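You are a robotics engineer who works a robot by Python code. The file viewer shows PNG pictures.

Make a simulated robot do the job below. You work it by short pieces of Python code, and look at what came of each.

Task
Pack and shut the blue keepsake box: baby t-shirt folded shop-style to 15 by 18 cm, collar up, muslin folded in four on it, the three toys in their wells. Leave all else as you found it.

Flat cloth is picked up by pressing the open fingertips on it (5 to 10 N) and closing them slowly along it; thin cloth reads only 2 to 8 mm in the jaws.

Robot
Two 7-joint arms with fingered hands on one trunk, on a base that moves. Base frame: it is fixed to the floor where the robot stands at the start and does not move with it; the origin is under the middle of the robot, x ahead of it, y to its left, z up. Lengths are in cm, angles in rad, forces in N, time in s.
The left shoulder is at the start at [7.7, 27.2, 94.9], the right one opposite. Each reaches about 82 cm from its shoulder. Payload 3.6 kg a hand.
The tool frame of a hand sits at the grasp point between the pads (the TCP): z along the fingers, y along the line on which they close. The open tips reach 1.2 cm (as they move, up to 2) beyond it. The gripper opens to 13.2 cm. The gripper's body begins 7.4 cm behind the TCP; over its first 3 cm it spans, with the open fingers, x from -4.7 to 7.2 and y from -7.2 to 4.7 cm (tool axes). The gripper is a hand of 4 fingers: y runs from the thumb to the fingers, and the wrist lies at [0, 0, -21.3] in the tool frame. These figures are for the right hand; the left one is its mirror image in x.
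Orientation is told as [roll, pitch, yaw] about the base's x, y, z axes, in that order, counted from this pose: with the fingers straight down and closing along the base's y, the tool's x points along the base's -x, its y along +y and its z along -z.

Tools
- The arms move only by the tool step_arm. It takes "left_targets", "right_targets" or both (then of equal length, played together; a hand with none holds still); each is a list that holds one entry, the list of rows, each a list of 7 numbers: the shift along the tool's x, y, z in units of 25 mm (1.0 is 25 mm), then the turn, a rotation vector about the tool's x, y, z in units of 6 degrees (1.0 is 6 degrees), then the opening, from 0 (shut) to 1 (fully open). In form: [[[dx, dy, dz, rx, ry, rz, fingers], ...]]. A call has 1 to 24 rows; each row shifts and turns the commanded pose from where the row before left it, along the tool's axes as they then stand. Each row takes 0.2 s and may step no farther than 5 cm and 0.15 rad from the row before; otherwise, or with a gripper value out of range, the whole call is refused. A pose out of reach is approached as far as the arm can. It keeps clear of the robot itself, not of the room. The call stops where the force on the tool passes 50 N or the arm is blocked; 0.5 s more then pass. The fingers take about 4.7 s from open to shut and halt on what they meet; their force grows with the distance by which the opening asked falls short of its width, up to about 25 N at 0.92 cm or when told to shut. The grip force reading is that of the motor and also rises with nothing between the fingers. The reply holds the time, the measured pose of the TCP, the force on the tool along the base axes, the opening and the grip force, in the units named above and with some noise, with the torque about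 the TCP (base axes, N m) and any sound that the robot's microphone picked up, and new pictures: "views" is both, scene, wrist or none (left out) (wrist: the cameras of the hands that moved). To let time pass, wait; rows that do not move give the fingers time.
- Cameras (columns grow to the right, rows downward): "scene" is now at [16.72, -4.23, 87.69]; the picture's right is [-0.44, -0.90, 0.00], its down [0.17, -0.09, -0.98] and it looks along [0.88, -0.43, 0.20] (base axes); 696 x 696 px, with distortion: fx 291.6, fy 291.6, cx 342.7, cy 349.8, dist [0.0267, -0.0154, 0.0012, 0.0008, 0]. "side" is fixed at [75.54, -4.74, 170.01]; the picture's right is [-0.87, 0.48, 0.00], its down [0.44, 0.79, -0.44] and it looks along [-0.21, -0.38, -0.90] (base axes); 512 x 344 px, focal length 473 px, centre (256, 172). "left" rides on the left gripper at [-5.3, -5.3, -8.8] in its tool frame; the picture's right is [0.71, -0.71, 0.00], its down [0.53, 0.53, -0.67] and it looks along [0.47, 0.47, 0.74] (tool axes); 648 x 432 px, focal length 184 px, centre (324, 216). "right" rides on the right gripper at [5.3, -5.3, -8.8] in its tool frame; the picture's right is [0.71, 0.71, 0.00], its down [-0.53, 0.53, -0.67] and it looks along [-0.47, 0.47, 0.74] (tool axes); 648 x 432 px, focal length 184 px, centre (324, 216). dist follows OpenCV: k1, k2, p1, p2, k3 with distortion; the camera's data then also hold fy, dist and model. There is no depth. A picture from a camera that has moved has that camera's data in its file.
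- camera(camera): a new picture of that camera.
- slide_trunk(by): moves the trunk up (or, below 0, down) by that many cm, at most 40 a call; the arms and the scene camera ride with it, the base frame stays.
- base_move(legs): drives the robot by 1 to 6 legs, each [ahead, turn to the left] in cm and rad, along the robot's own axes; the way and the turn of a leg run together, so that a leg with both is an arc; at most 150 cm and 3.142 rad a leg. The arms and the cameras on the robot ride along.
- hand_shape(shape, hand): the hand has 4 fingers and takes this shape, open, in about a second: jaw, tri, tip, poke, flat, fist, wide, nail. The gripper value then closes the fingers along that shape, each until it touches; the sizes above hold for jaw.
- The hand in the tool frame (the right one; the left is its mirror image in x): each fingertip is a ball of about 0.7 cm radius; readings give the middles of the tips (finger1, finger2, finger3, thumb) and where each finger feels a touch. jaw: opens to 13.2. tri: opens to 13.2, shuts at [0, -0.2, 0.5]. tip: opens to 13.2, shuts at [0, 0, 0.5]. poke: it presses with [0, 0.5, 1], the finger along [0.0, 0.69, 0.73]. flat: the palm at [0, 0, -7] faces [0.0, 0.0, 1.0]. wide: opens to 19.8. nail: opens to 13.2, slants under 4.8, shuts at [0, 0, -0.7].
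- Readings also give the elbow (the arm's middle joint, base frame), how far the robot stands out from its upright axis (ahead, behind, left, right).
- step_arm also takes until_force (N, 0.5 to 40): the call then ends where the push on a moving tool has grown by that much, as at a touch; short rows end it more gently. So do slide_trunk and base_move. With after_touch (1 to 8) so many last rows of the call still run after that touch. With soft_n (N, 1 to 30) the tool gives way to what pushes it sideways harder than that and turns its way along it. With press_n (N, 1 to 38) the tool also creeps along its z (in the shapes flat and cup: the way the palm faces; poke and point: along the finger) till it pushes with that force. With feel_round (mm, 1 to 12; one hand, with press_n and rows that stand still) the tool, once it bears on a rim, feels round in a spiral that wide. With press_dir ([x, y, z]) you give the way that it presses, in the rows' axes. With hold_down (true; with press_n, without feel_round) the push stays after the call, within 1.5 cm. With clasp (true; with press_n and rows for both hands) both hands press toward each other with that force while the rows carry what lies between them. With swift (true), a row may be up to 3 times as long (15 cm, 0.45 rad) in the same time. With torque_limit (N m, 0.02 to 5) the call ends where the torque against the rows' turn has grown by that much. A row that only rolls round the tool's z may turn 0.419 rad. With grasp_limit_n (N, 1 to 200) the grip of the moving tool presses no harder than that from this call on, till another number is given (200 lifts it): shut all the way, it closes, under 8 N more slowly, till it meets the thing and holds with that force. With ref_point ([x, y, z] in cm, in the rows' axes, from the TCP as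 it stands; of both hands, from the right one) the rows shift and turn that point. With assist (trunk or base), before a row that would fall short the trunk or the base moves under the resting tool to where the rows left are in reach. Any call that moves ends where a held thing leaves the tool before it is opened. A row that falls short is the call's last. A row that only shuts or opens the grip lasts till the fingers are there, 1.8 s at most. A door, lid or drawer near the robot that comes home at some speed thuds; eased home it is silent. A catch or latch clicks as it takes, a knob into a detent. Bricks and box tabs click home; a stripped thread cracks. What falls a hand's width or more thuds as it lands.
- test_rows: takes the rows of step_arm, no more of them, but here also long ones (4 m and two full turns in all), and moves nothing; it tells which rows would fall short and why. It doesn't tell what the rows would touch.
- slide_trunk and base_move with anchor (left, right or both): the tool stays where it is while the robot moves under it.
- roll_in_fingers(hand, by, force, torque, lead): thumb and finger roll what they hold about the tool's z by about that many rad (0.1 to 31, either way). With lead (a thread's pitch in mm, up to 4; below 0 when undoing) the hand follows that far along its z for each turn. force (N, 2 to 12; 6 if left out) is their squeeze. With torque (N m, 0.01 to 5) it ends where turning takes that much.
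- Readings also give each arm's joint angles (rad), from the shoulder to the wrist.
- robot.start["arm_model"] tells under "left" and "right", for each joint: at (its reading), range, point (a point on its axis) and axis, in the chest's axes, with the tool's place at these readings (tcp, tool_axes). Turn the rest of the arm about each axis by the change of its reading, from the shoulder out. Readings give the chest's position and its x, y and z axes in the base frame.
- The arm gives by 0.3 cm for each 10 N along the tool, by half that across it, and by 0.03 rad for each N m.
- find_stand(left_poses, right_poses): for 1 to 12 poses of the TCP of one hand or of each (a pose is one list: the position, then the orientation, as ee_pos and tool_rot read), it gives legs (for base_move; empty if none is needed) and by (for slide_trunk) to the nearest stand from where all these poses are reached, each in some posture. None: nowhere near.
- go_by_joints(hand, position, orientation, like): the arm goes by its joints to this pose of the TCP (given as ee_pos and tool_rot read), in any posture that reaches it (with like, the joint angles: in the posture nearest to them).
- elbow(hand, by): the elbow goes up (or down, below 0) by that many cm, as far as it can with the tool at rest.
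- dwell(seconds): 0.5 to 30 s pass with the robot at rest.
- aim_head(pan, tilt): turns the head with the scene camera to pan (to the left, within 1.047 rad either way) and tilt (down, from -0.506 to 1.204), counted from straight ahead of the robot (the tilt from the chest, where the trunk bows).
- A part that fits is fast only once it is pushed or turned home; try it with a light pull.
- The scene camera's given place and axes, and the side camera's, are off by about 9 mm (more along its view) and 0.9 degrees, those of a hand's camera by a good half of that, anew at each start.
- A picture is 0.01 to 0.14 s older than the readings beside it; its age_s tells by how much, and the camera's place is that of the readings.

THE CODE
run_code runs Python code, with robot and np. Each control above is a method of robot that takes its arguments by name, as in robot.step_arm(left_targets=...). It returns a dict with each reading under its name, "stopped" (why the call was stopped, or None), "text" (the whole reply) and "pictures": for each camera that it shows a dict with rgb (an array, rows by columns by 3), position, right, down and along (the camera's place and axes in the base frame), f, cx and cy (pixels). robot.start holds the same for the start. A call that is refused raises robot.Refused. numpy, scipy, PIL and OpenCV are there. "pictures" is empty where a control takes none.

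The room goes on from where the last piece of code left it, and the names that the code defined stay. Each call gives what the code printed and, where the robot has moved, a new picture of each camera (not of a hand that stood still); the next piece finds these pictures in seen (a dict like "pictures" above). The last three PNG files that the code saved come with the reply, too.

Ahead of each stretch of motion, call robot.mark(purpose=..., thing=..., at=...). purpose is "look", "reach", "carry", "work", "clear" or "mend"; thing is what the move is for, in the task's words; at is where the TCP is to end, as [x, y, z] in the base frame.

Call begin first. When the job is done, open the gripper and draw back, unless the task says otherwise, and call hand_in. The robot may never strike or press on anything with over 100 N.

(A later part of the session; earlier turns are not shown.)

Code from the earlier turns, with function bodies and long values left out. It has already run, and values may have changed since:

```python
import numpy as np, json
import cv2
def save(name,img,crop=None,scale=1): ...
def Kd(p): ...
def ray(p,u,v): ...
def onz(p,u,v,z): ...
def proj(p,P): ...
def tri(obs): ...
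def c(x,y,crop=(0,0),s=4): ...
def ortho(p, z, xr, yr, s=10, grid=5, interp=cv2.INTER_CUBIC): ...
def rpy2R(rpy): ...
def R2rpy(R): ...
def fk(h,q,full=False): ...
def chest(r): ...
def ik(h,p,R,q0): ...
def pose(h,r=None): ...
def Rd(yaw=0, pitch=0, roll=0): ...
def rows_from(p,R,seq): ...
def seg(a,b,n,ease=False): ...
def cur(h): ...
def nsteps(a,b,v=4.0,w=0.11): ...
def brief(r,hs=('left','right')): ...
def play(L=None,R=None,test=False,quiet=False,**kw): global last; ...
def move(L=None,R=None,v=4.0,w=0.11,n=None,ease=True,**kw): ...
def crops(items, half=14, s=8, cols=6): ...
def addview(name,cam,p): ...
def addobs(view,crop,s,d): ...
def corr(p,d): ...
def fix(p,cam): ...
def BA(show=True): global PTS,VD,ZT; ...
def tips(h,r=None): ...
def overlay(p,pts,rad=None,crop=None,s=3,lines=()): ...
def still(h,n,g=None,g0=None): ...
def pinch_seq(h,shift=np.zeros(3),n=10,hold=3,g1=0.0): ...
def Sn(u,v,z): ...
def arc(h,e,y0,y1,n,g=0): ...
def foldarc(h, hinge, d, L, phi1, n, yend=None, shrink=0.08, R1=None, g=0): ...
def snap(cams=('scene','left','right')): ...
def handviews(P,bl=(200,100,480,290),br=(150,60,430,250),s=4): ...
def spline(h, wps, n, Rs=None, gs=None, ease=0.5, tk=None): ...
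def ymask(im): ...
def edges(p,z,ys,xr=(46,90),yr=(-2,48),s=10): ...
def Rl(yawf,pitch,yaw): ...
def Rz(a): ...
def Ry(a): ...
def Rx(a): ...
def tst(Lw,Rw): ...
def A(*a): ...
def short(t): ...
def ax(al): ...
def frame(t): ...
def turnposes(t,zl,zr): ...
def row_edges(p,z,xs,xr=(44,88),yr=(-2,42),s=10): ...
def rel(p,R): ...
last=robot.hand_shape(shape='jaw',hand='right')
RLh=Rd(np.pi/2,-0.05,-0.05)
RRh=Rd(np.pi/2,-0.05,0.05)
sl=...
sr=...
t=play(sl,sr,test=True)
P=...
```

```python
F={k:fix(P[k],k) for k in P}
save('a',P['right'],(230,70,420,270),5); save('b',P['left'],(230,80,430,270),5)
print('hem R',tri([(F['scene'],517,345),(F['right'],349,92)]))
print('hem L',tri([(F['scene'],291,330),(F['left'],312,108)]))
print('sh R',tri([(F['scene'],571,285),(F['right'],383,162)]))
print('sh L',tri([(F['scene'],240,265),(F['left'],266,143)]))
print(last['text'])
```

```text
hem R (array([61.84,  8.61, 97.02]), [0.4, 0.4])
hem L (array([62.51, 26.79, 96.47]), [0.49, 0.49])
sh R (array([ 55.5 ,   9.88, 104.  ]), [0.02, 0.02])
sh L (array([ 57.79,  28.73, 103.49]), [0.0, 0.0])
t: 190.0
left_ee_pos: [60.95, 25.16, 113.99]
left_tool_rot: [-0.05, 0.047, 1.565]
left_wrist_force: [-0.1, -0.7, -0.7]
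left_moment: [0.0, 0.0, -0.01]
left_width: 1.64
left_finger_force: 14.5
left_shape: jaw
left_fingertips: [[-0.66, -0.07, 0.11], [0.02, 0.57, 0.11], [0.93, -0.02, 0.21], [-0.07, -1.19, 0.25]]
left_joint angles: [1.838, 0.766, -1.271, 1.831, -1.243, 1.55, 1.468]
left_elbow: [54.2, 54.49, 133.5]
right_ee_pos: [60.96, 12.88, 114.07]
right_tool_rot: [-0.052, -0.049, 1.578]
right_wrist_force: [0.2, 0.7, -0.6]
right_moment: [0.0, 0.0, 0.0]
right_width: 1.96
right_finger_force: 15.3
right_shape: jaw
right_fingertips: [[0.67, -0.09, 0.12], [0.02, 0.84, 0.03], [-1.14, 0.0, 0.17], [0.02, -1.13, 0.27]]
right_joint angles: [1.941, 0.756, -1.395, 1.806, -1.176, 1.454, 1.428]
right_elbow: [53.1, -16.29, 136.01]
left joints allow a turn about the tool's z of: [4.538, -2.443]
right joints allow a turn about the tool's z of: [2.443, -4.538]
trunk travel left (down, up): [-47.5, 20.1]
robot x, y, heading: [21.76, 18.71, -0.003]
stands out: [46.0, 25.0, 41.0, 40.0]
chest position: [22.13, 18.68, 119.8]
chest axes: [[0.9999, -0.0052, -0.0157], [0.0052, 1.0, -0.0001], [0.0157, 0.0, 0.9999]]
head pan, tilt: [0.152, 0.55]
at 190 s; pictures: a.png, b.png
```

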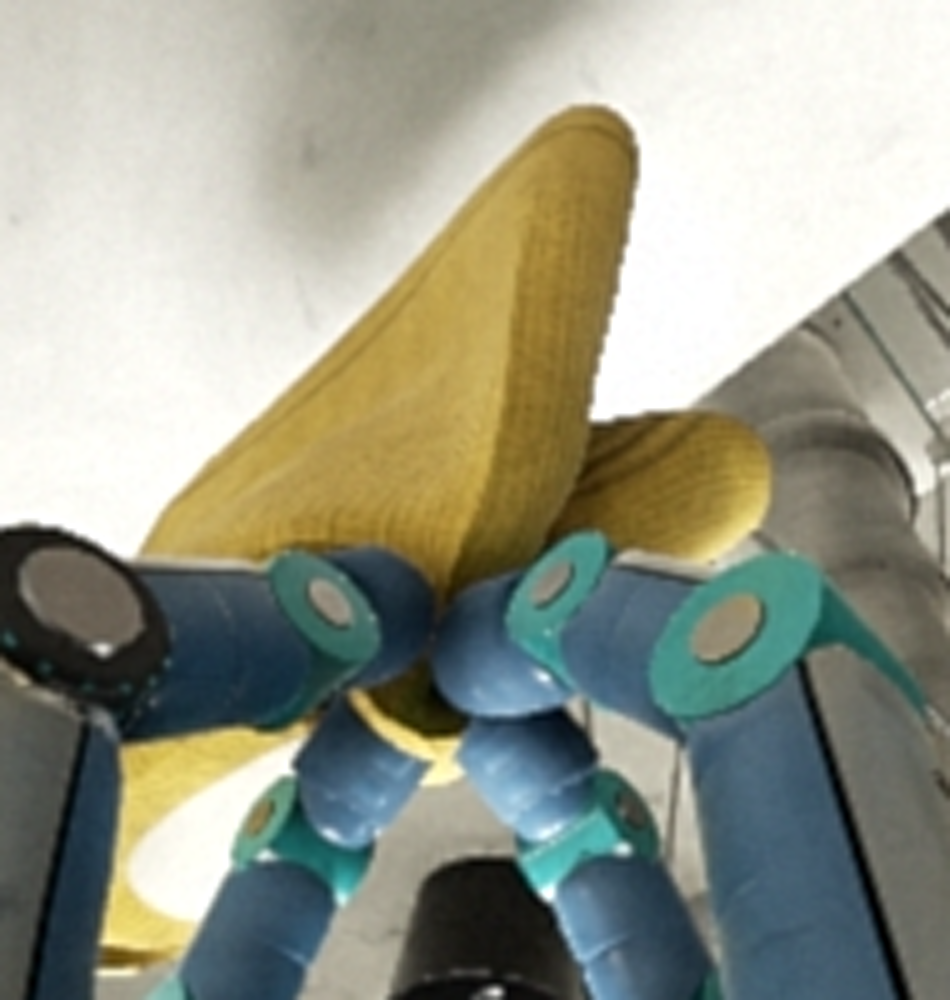

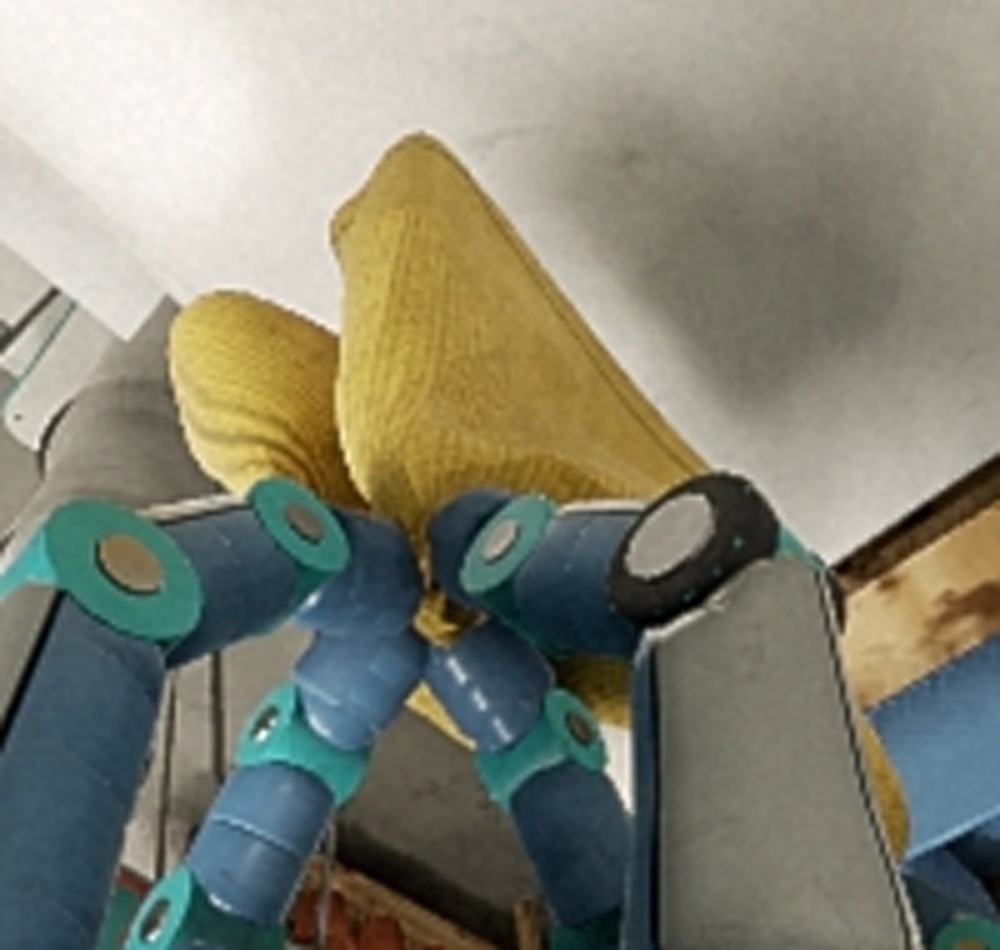

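```python
def simlegs(st,legs,show=True):
    x,y,th=st; worst=99
    for s,a in legs:
        for k in range(50):
            th+=a/100; x+=s/50*np.cos(th); y+=s/50*np.sin(th); th+=a/100
            for cx,cy in [(25,24),(25,-24),(-25,24),(-25,-24),(25,0),(0,24),(0,-24),(25,12),(25,-12),(12,24),(-12,24),(12,-24),(-12,-24)]:
                px=x+cx*np.cos(th)-cy*np.sin(th); py=y+cx*np.sin(th)+cy*np.cos(th)
                d=min(np.hypot(max(49.5-px,0),max(-4-py,0,py-82)),np.hypot(max(52-px,0),max(-50-py,0,py+7)))
                worst=min(worst,d)
        if show: print(round(x,1),round(y,1),round(th,2),'clear',round(worst,1))
    return x,y,th
legs=[[-15,-0.3],[3,-1.15],[36,0],[3,1.45]]
simlegs(last['robot x, y, heading'],legs)
robot.mark(purpose='carry',thing='baby t-shirt',at=[53.5,-21,114])
last=robot.base_move(legs=legs); brief(last)
```

```text
7.0 21.0 -0.3 clear 2.8
8.8 18.8 -1.45 clear 2.8
13.0 -16.9 -1.45 clear 2.8
15.1 -18.8 -0.0 clear 2.8
t 200.4 stopped None base [15.19, -20.9, 0.005] chest [15.95, -20.8, 119.79]
  left [54.68, -13.72, 113.97] [-0.049, 0.049, 1.578] F [-0.3, -0.6, -0.5] w 1.64 gf 15.1 q [1.836, 0.77, -1.269, 1.831, -1.243, 1.55, 1.464]
  right [54.83, -26.02, 113.99] [-0.052, -0.047, 1.592] F [0.2, 0.9, -0.7] w 1.78 gf 15.3 q [1.941, 0.754, -1.395, 1.805, -1.176, 1.456, 1.429]
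at 200 s; pictures: scene, right, left, side
```

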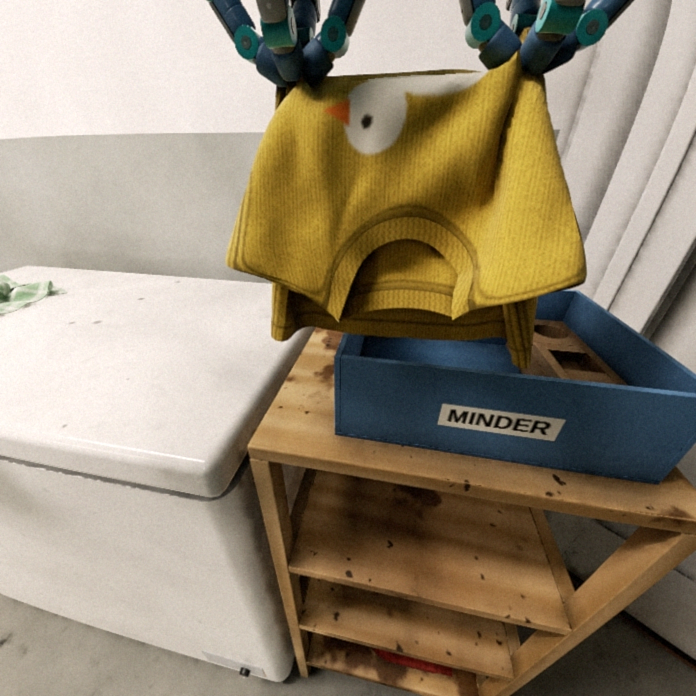

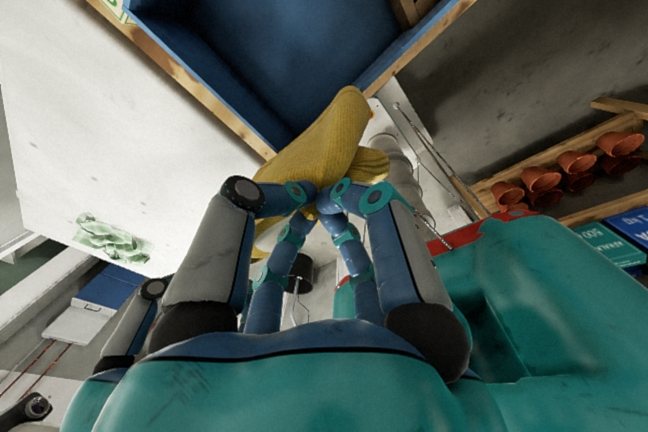

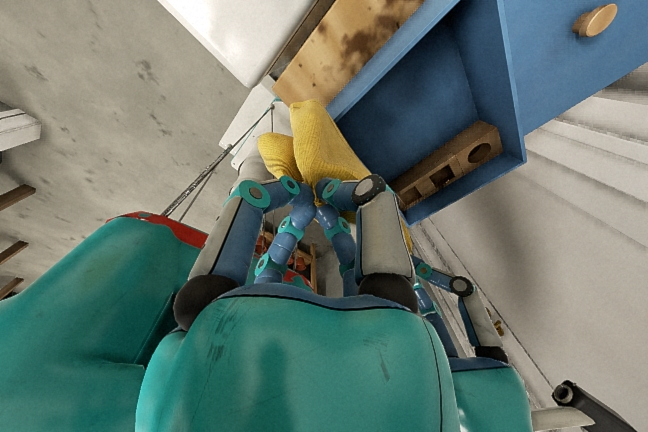

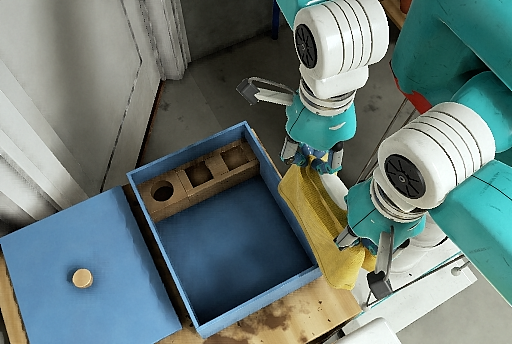

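```python
P=snap(('scene','left','right','side')); P46=P
F={k:fix(P[k],k) for k in P}
def gam(p,g=0.65):
    q=dict(p); q['rgb']=(255*(np.asarray(p['rgb'])/255.)**g).astype(np.uint8); return q
save('a',gam(P['scene']),(210,20,610,400),3)
save('b',gam(P['side']),(250,130,410,310),6)
save('c',np.hstack([cv2.resize(gam(P['left'])['rgb'][70:270,230:430],None,fx=4,fy=4,interpolation=cv2.INTER_CUBIC),cv2.resize(gam(P['right'])['rgb'][70:270,220:420],None,fx=4,fy=4,interpolation=cv2.INTER_CUBIC)]))
```

```text
at 203 s; pictures: a.png, b.png, c.png
```

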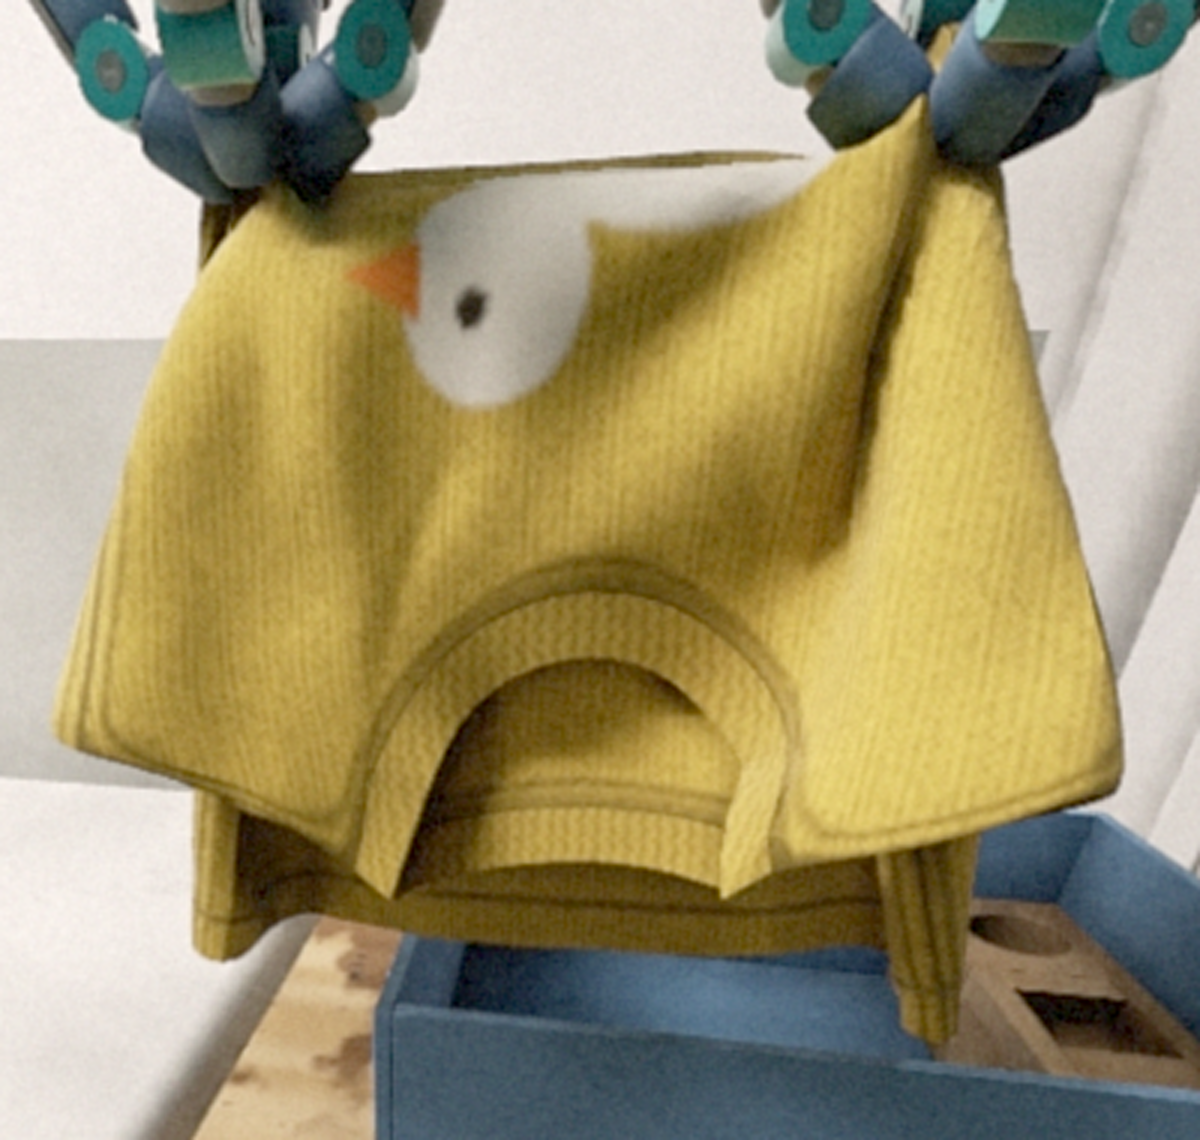

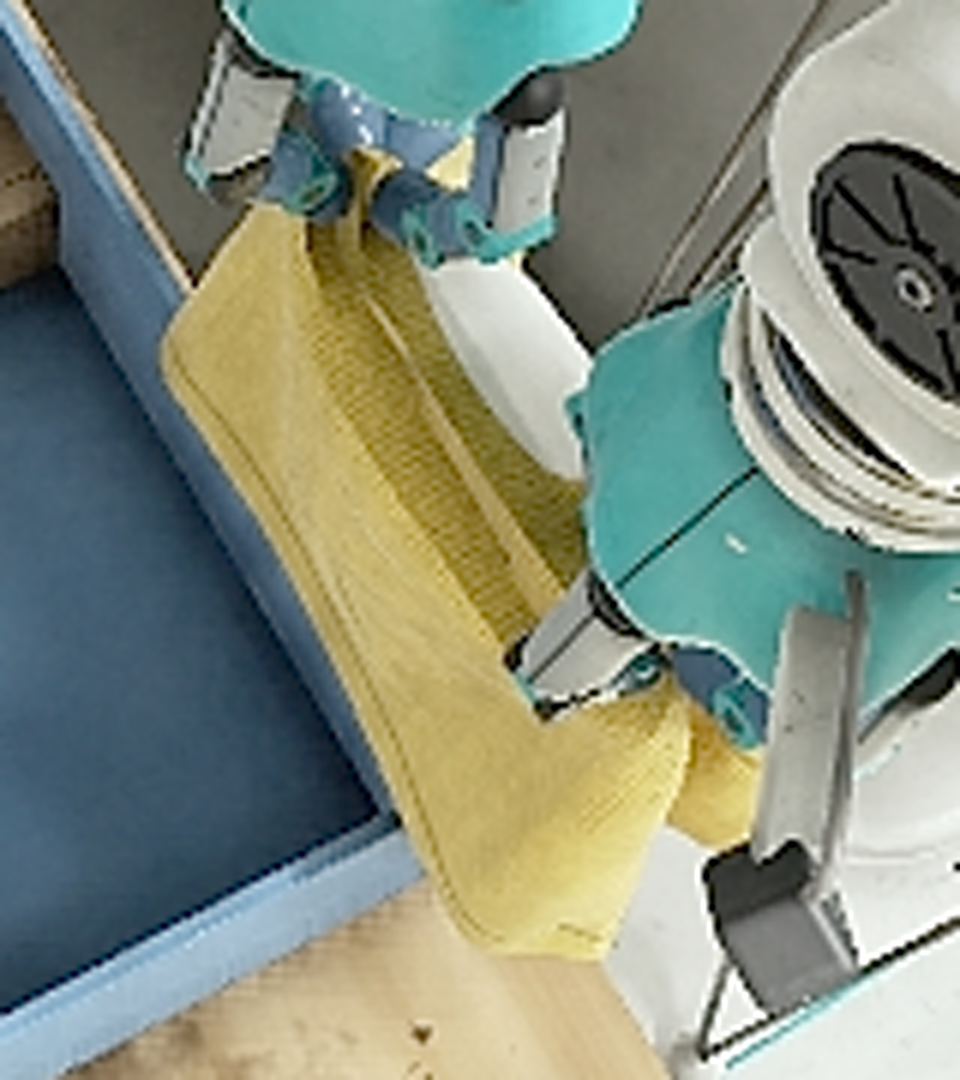

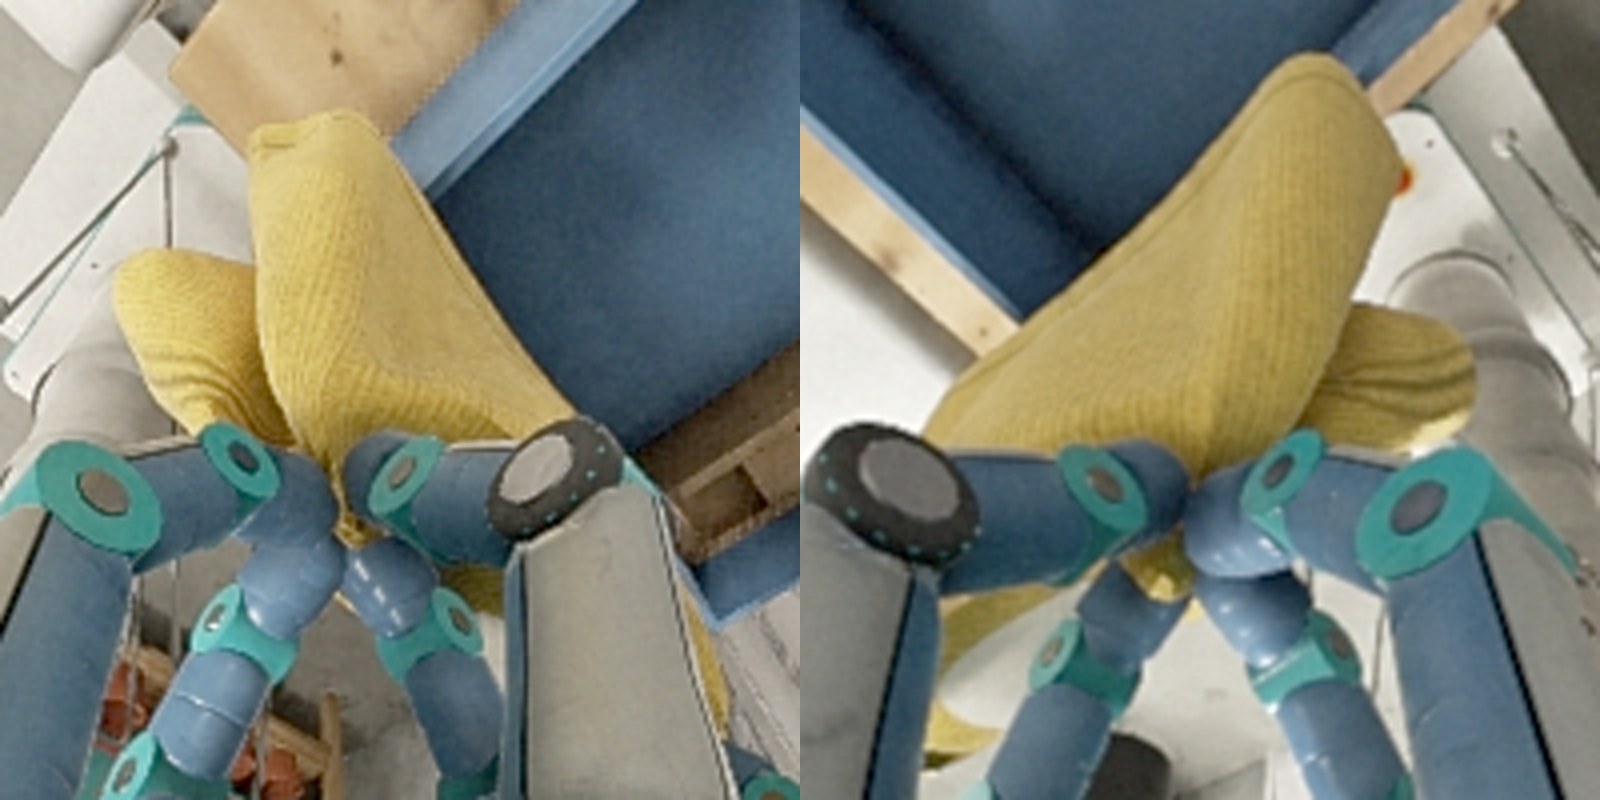

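```python
robot.mark(purpose='carry',thing='baby t-shirt',at=[66,-28.3,98.5])
def pair(wps,ym,pit,rol,n,half=6.2,ease=0.5,gs=None):
    out=[]
    for h,sg in (('left',1),('right',-1)):
        out.append(spline(h,[A(w[0],y+sg*half,w[1]) for w,y in zip(wps,ym)],n,Rs=[Rd(np.pi/2,p,r-sg*0.015) for p,r in zip(pit,rol)],ease=ease,gs=gs))
    return out
sl,sr=pair([(51.3,112),(51.3,106),(54,102.5),(60,100.5),(66,98.5)],[-23.5,-27.5,-28.3,-28.3,-28.3],[-0.05,-0.05,-0.08,-0.15,-0.25],[0,0,0,0.0,0.02],22)
t=play(sl,sr,test=True)
if 'every row is in reach' in t['text']:
    play(sl,sr)
    P=snap(('scene','left','right','side')); P47=P
    save('a',gam(P['scene']),(240,170,640,470),3)
    save('b',gam(P['side']),(150,130,400,340),5)
```

```text
every row is in reach
left fingertips at the last pose, as now bent (base frame): [[65.9, -21.4, 98.4], [65.4, -22.1, 98.4], [65.9, -22.9, 98.3], [67.1, -22.1, 98.5]]
right fingertips at the last pose, as now bent (base frame): [[65.9, -35.1, 98.5], [65.3, -34.5, 98.3], [66.0, -33.4, 98.4], [67.1, -34.5, 98.5]]
t 208.0 stopped None base [15.19, -20.9, 0.005] chest [15.87, -20.82, 119.75]
  left [65.88, -22.16, 98.46] [-0.251, -0.003, 1.572] F [-0.2, -0.8, -0.6] w 1.64 gf 15.1 q [1.707, 0.344, -1.536, 1.367, -1.644, 1.292, 1.382]
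  right [65.93, -34.51, 98.49] [-0.251, -0.033, 1.58] F [0.4, 1.0, -0.6] w 1.64 gf 15.5 q [1.642, 0.833, -1.604, 1.765, -1.665, 1.168, 1.307]
  > left joints allow a turn about the tool's z of: [4.363, -1.571]
  > right joints allow a turn about the tool's z of: [1.745, -4.189]
at 208 s; pictures: scene, right, left, side, a.png, b.png
```

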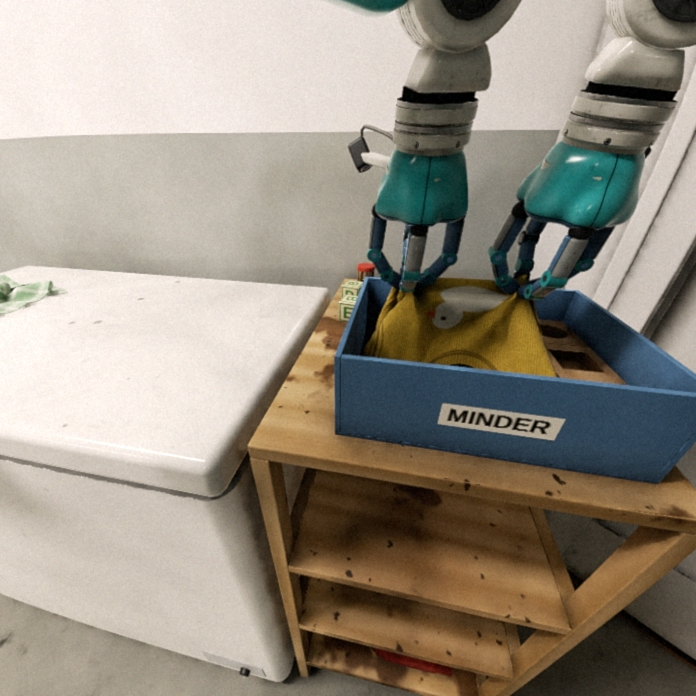

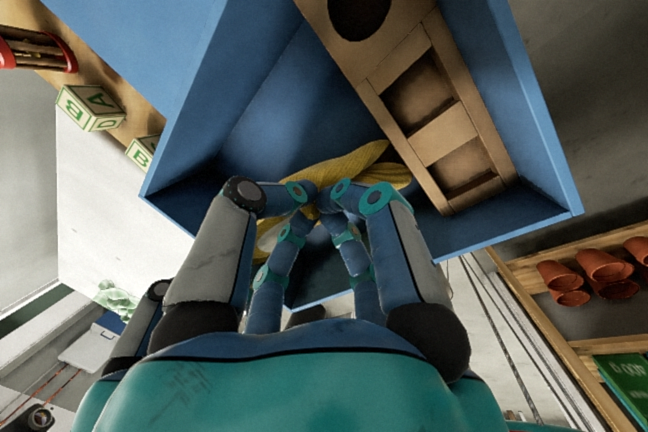

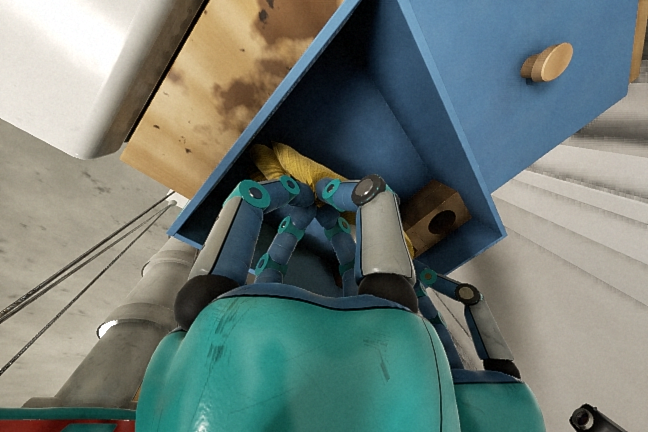

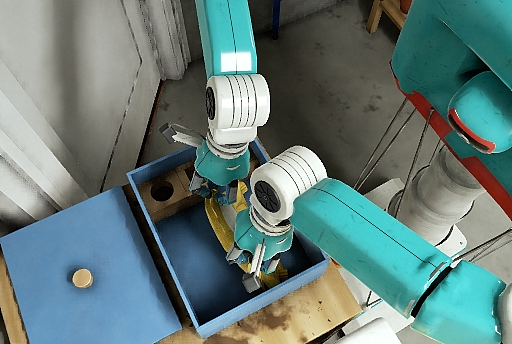

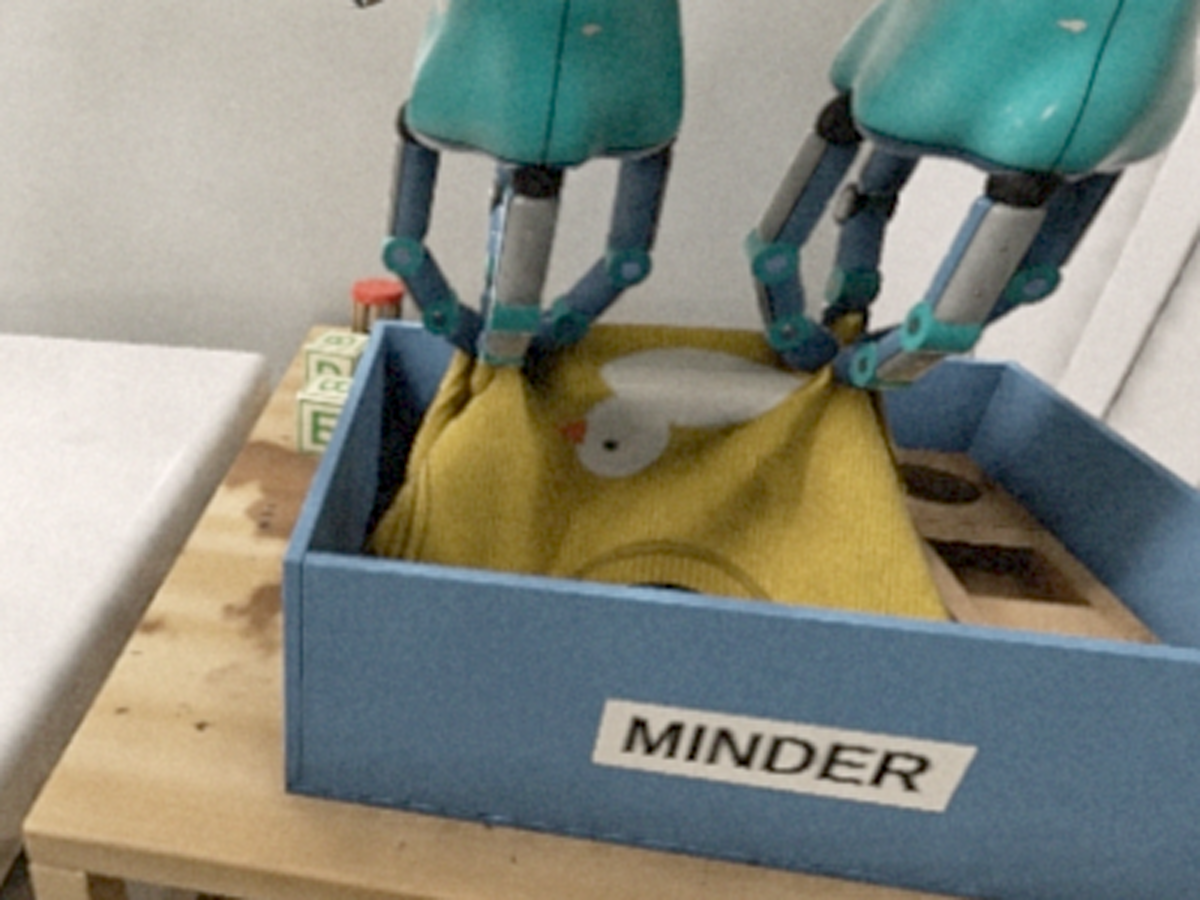

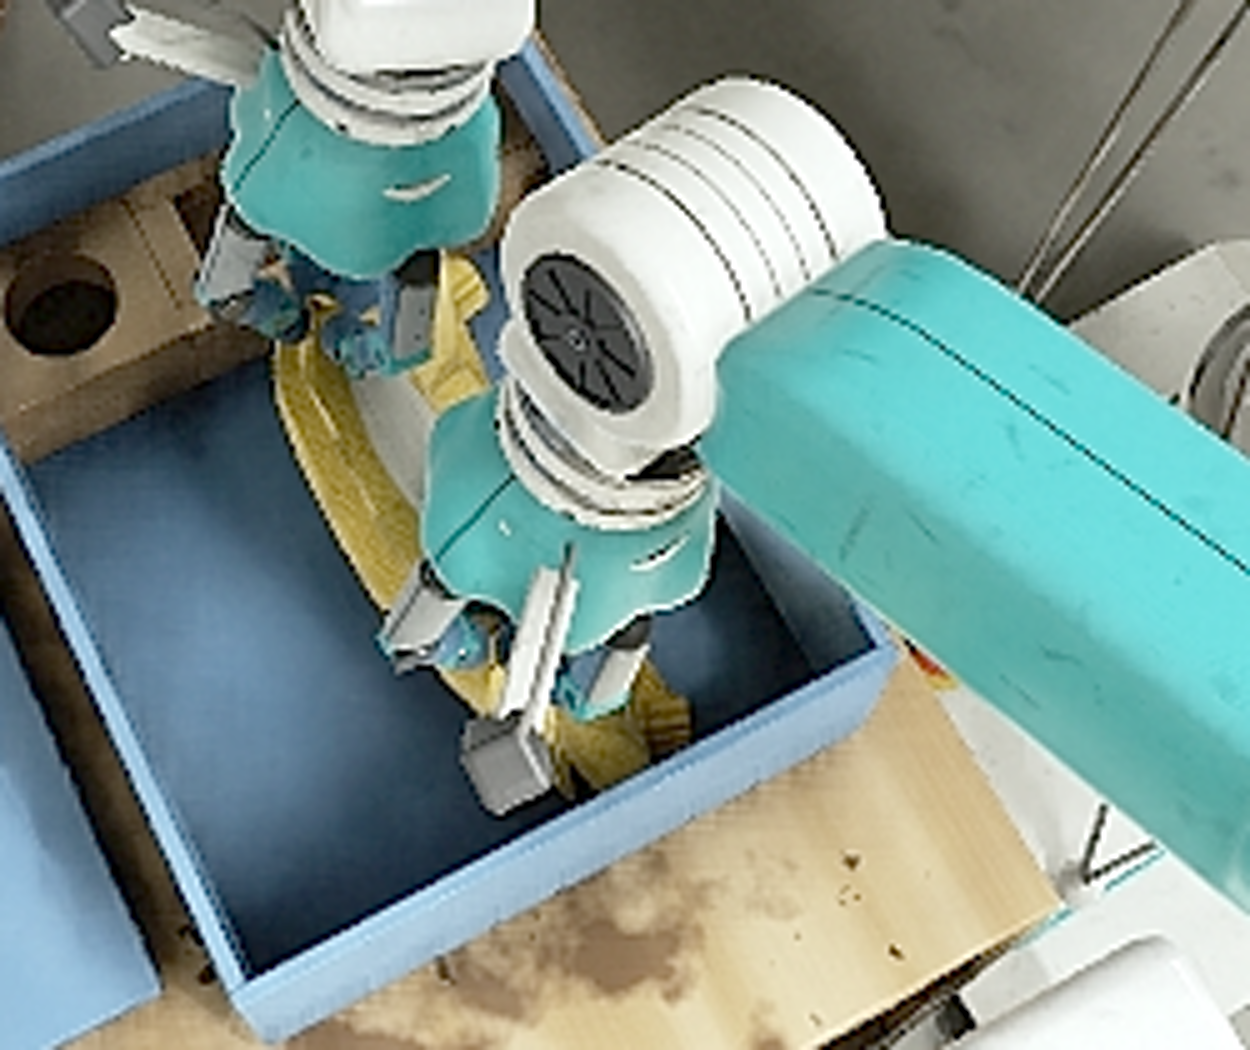

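```python
F={k:gam(fix(P[k],k),0.55) for k in P}
save('a',np.hstack([cv2.resize(F['left']['rgb'][110:290,200:440],None,fx=4,fy=4,interpolation=cv2.INTER_CUBIC),cv2.resize(F['right']['rgb'][110:290,220:460],None,fx=4,fy=4,interpolation=cv2.INTER_CUBIC)]))
save('b',np.hstack([ortho(F[k],86.0,(52,80),(-48,-14),18,grid=2) for k in ('side','left','right')]))
```

```text
at 208 s; pictures: a.png, b.png
```

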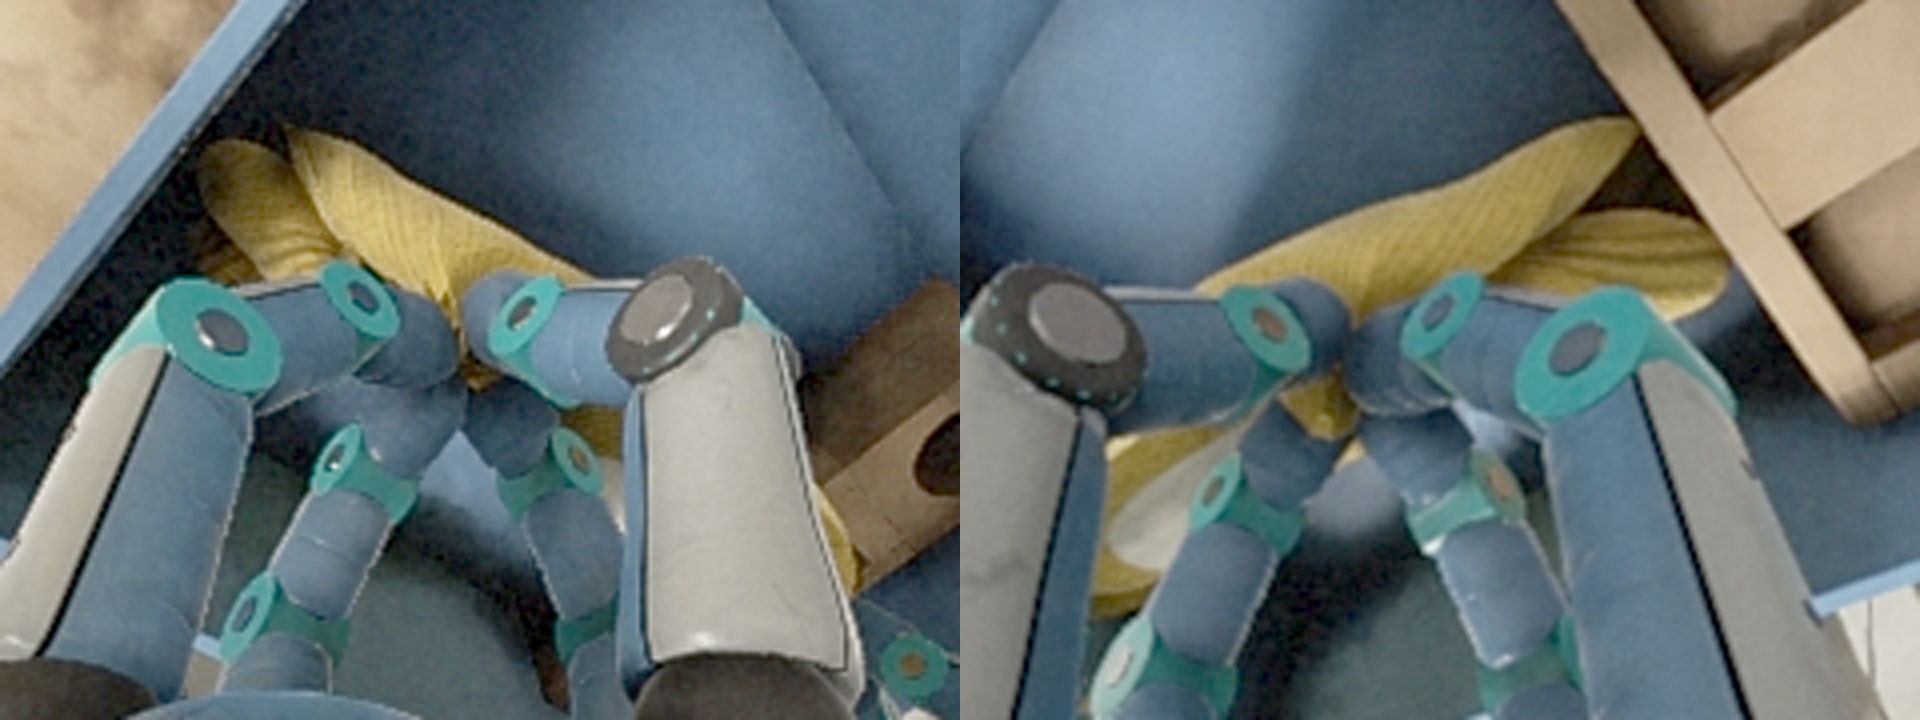

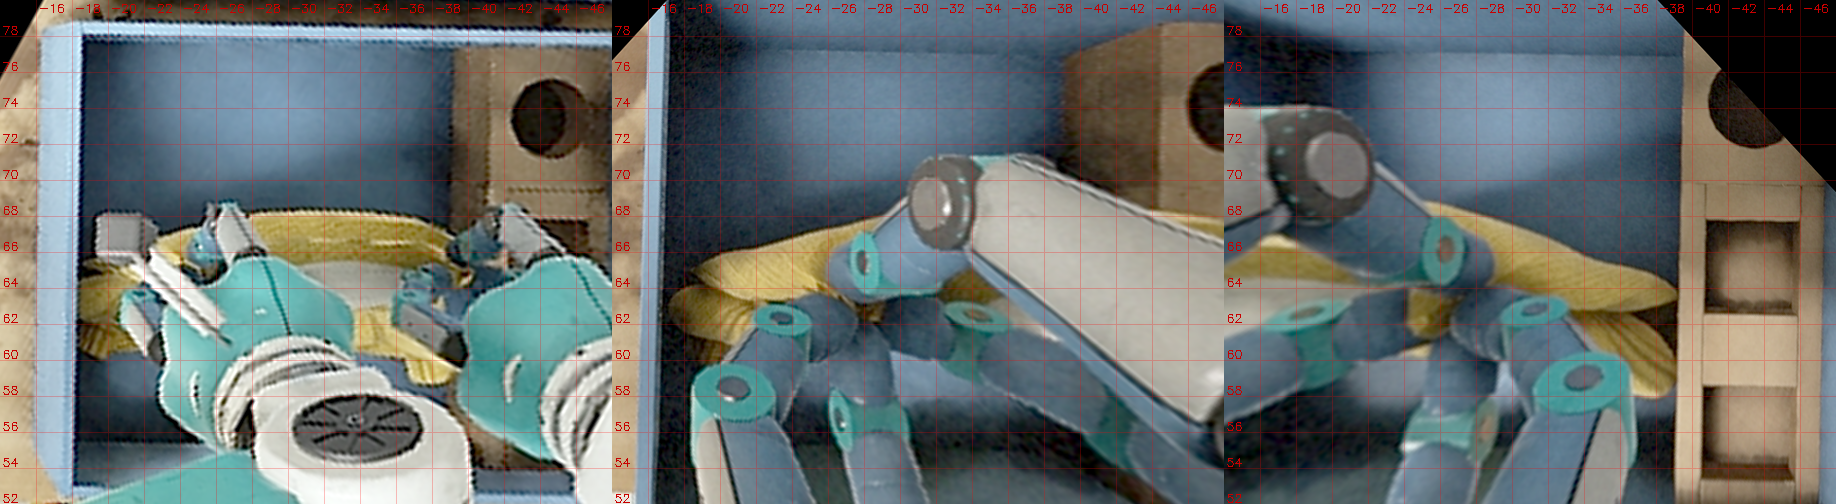

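```python
def avg(cam,n=8):
    S=[robot.camera(camera=cam)['pictures'][cam] for _ in range(n)]
    q=dict(S[-1]); q['rgb']=np.mean([s['rgb'].astype(float) for s in S],0).clip(0,255).astype(np.uint8); return q
def snapa(cams=('scene','left','right','side'),n=6): return {k:avg(k,n) for k in cams}
P=snapa(); P48=P
save('a',gam(P['side'],0.5),(190,170,310,310),8)
save('b',gam(P['left'],0.45),(220,120,360,230),8)
save('c',gam(P['right'],0.5),(290,120,440,230),8)
```

```text
at 209 s; pictures: a.png, b.png, c.png
```

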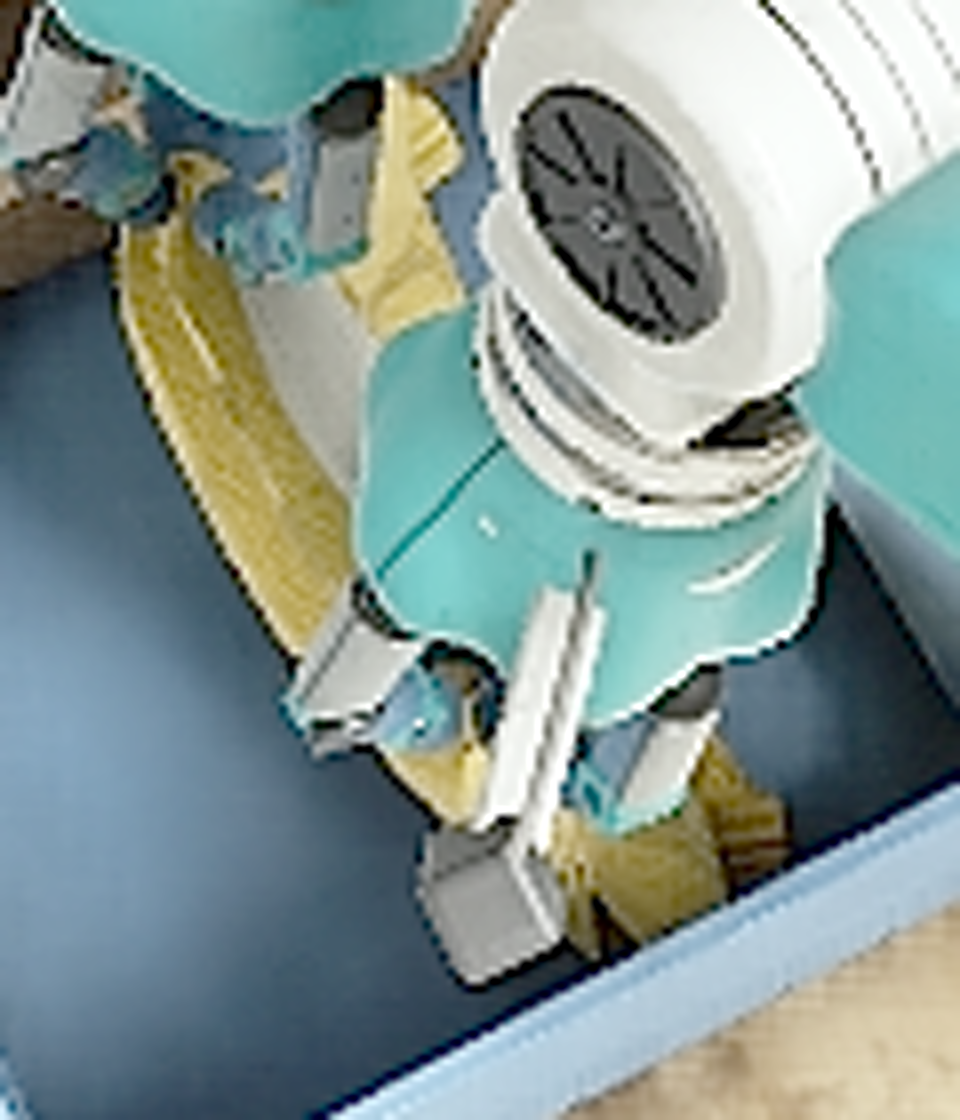

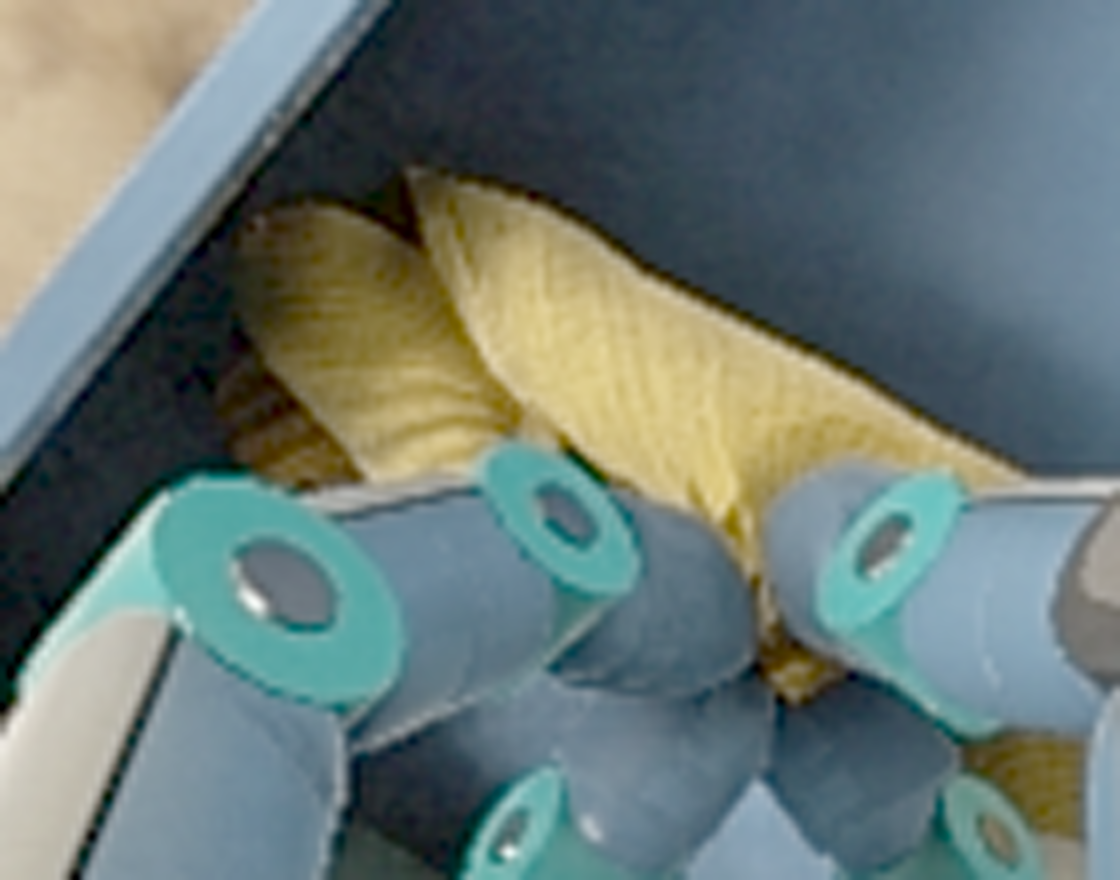

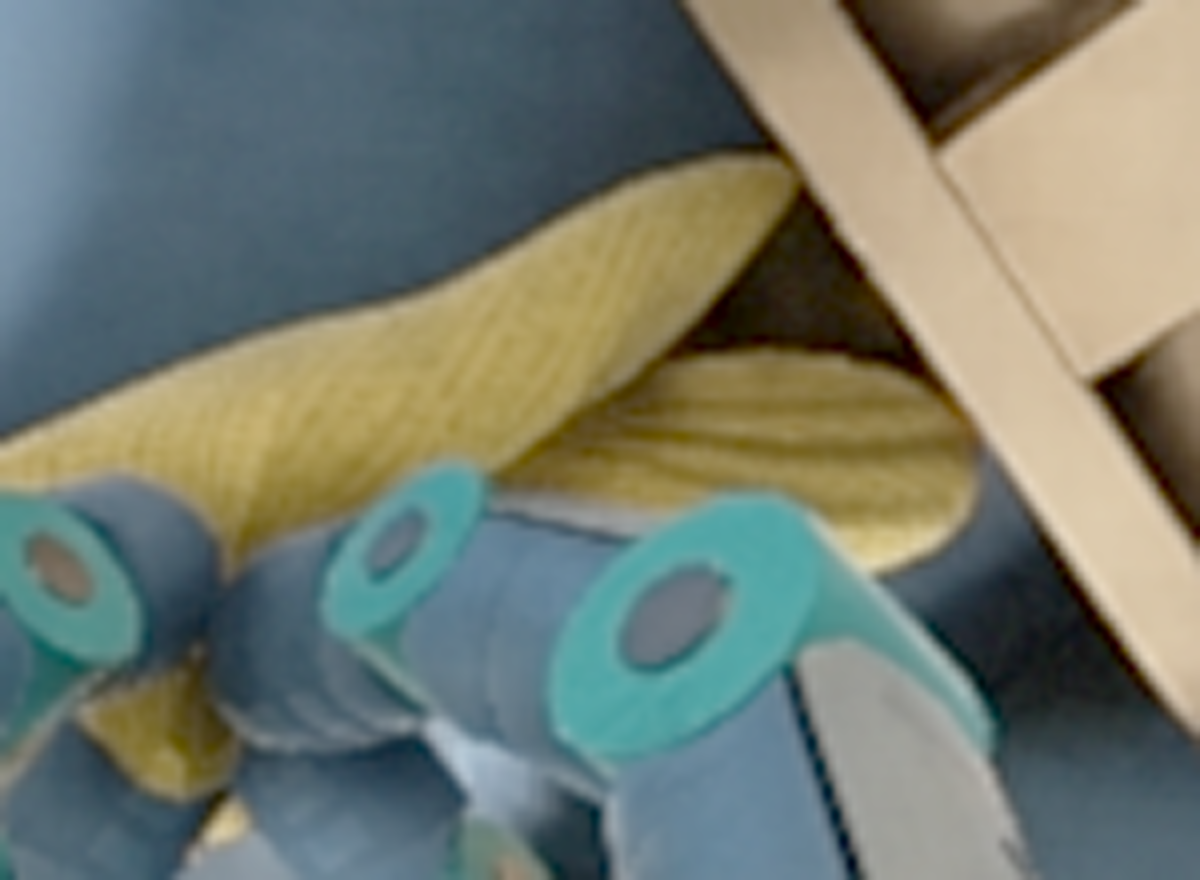

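```python
robot.mark(purpose='carry',thing='baby t-shirt',at=[72.8,-28.8,89.3])
sl,sr=pair([(64.3,96.5),(66,93.2),(69.8,90.5),(72.8,89.3)],[-28.6,-28.8,-28.8,-28.8],[-0.27,-0.32,-0.4,-0.45],[0.03,0.04,0.04,0.04],14)
t=play(sl,sr,test=True)
if 'every row is in reach' in t['text']:
    play(sl,sr,until_force=6)
    P=snapa(n=4); P49=P
    save('a',gam(P['scene']),(290,170,640,470),3)
    save('b',gam(P['side'],0.5),(130,110,380,340),5)
    save('c',np.hstack([cv2.resize(gam(P[k],0.5)['rgb'][90:310,190:450],None,fx=3.6,fy=3.6,interpolation=cv2.INTER_CUBIC) for k in ('left','right')]))
```

```text
every row is in reach
left fingertips at the last pose, as now bent (base frame): [[72.9, -21.8, 89.2], [72.3, -22.5, 89.1], [72.9, -23.3, 89.2], [74.0, -22.5, 89.6]]
right fingertips at the last pose, as now bent (base frame): [[72.8, -35.6, 89.2], [72.2, -35.0, 89.0], [72.8, -33.9, 89.2], [74.0, -35.0, 89.5]]
t 214.9 stopped None base [15.19, -20.9, 0.005] chest [15.88, -20.82, 119.71]
  left [72.82, -22.5, 89.34] [-0.451, -0.021, 1.579] F [-0.4, -0.9, -1.0] w 1.52 gf 15.4 q [1.571, 0.169, -1.681, 1.065, -1.899, 1.077, 1.375]
  right [72.8, -34.95, 89.36] [-0.45, -0.049, 1.597] F [0.7, 1.3, -0.5] w 1.64 gf 15.5 q [1.473, 0.709, -1.689, 1.553, -2.019, 0.934, 1.367]
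  > left joints allow a turn about the tool's z of: [4.363, -2.094]
  > right joints allow a turn about the tool's z of: [2.443, -4.538]
at 215 s; pictures: scene, right, left, side, a.png, b.png, c.png
```

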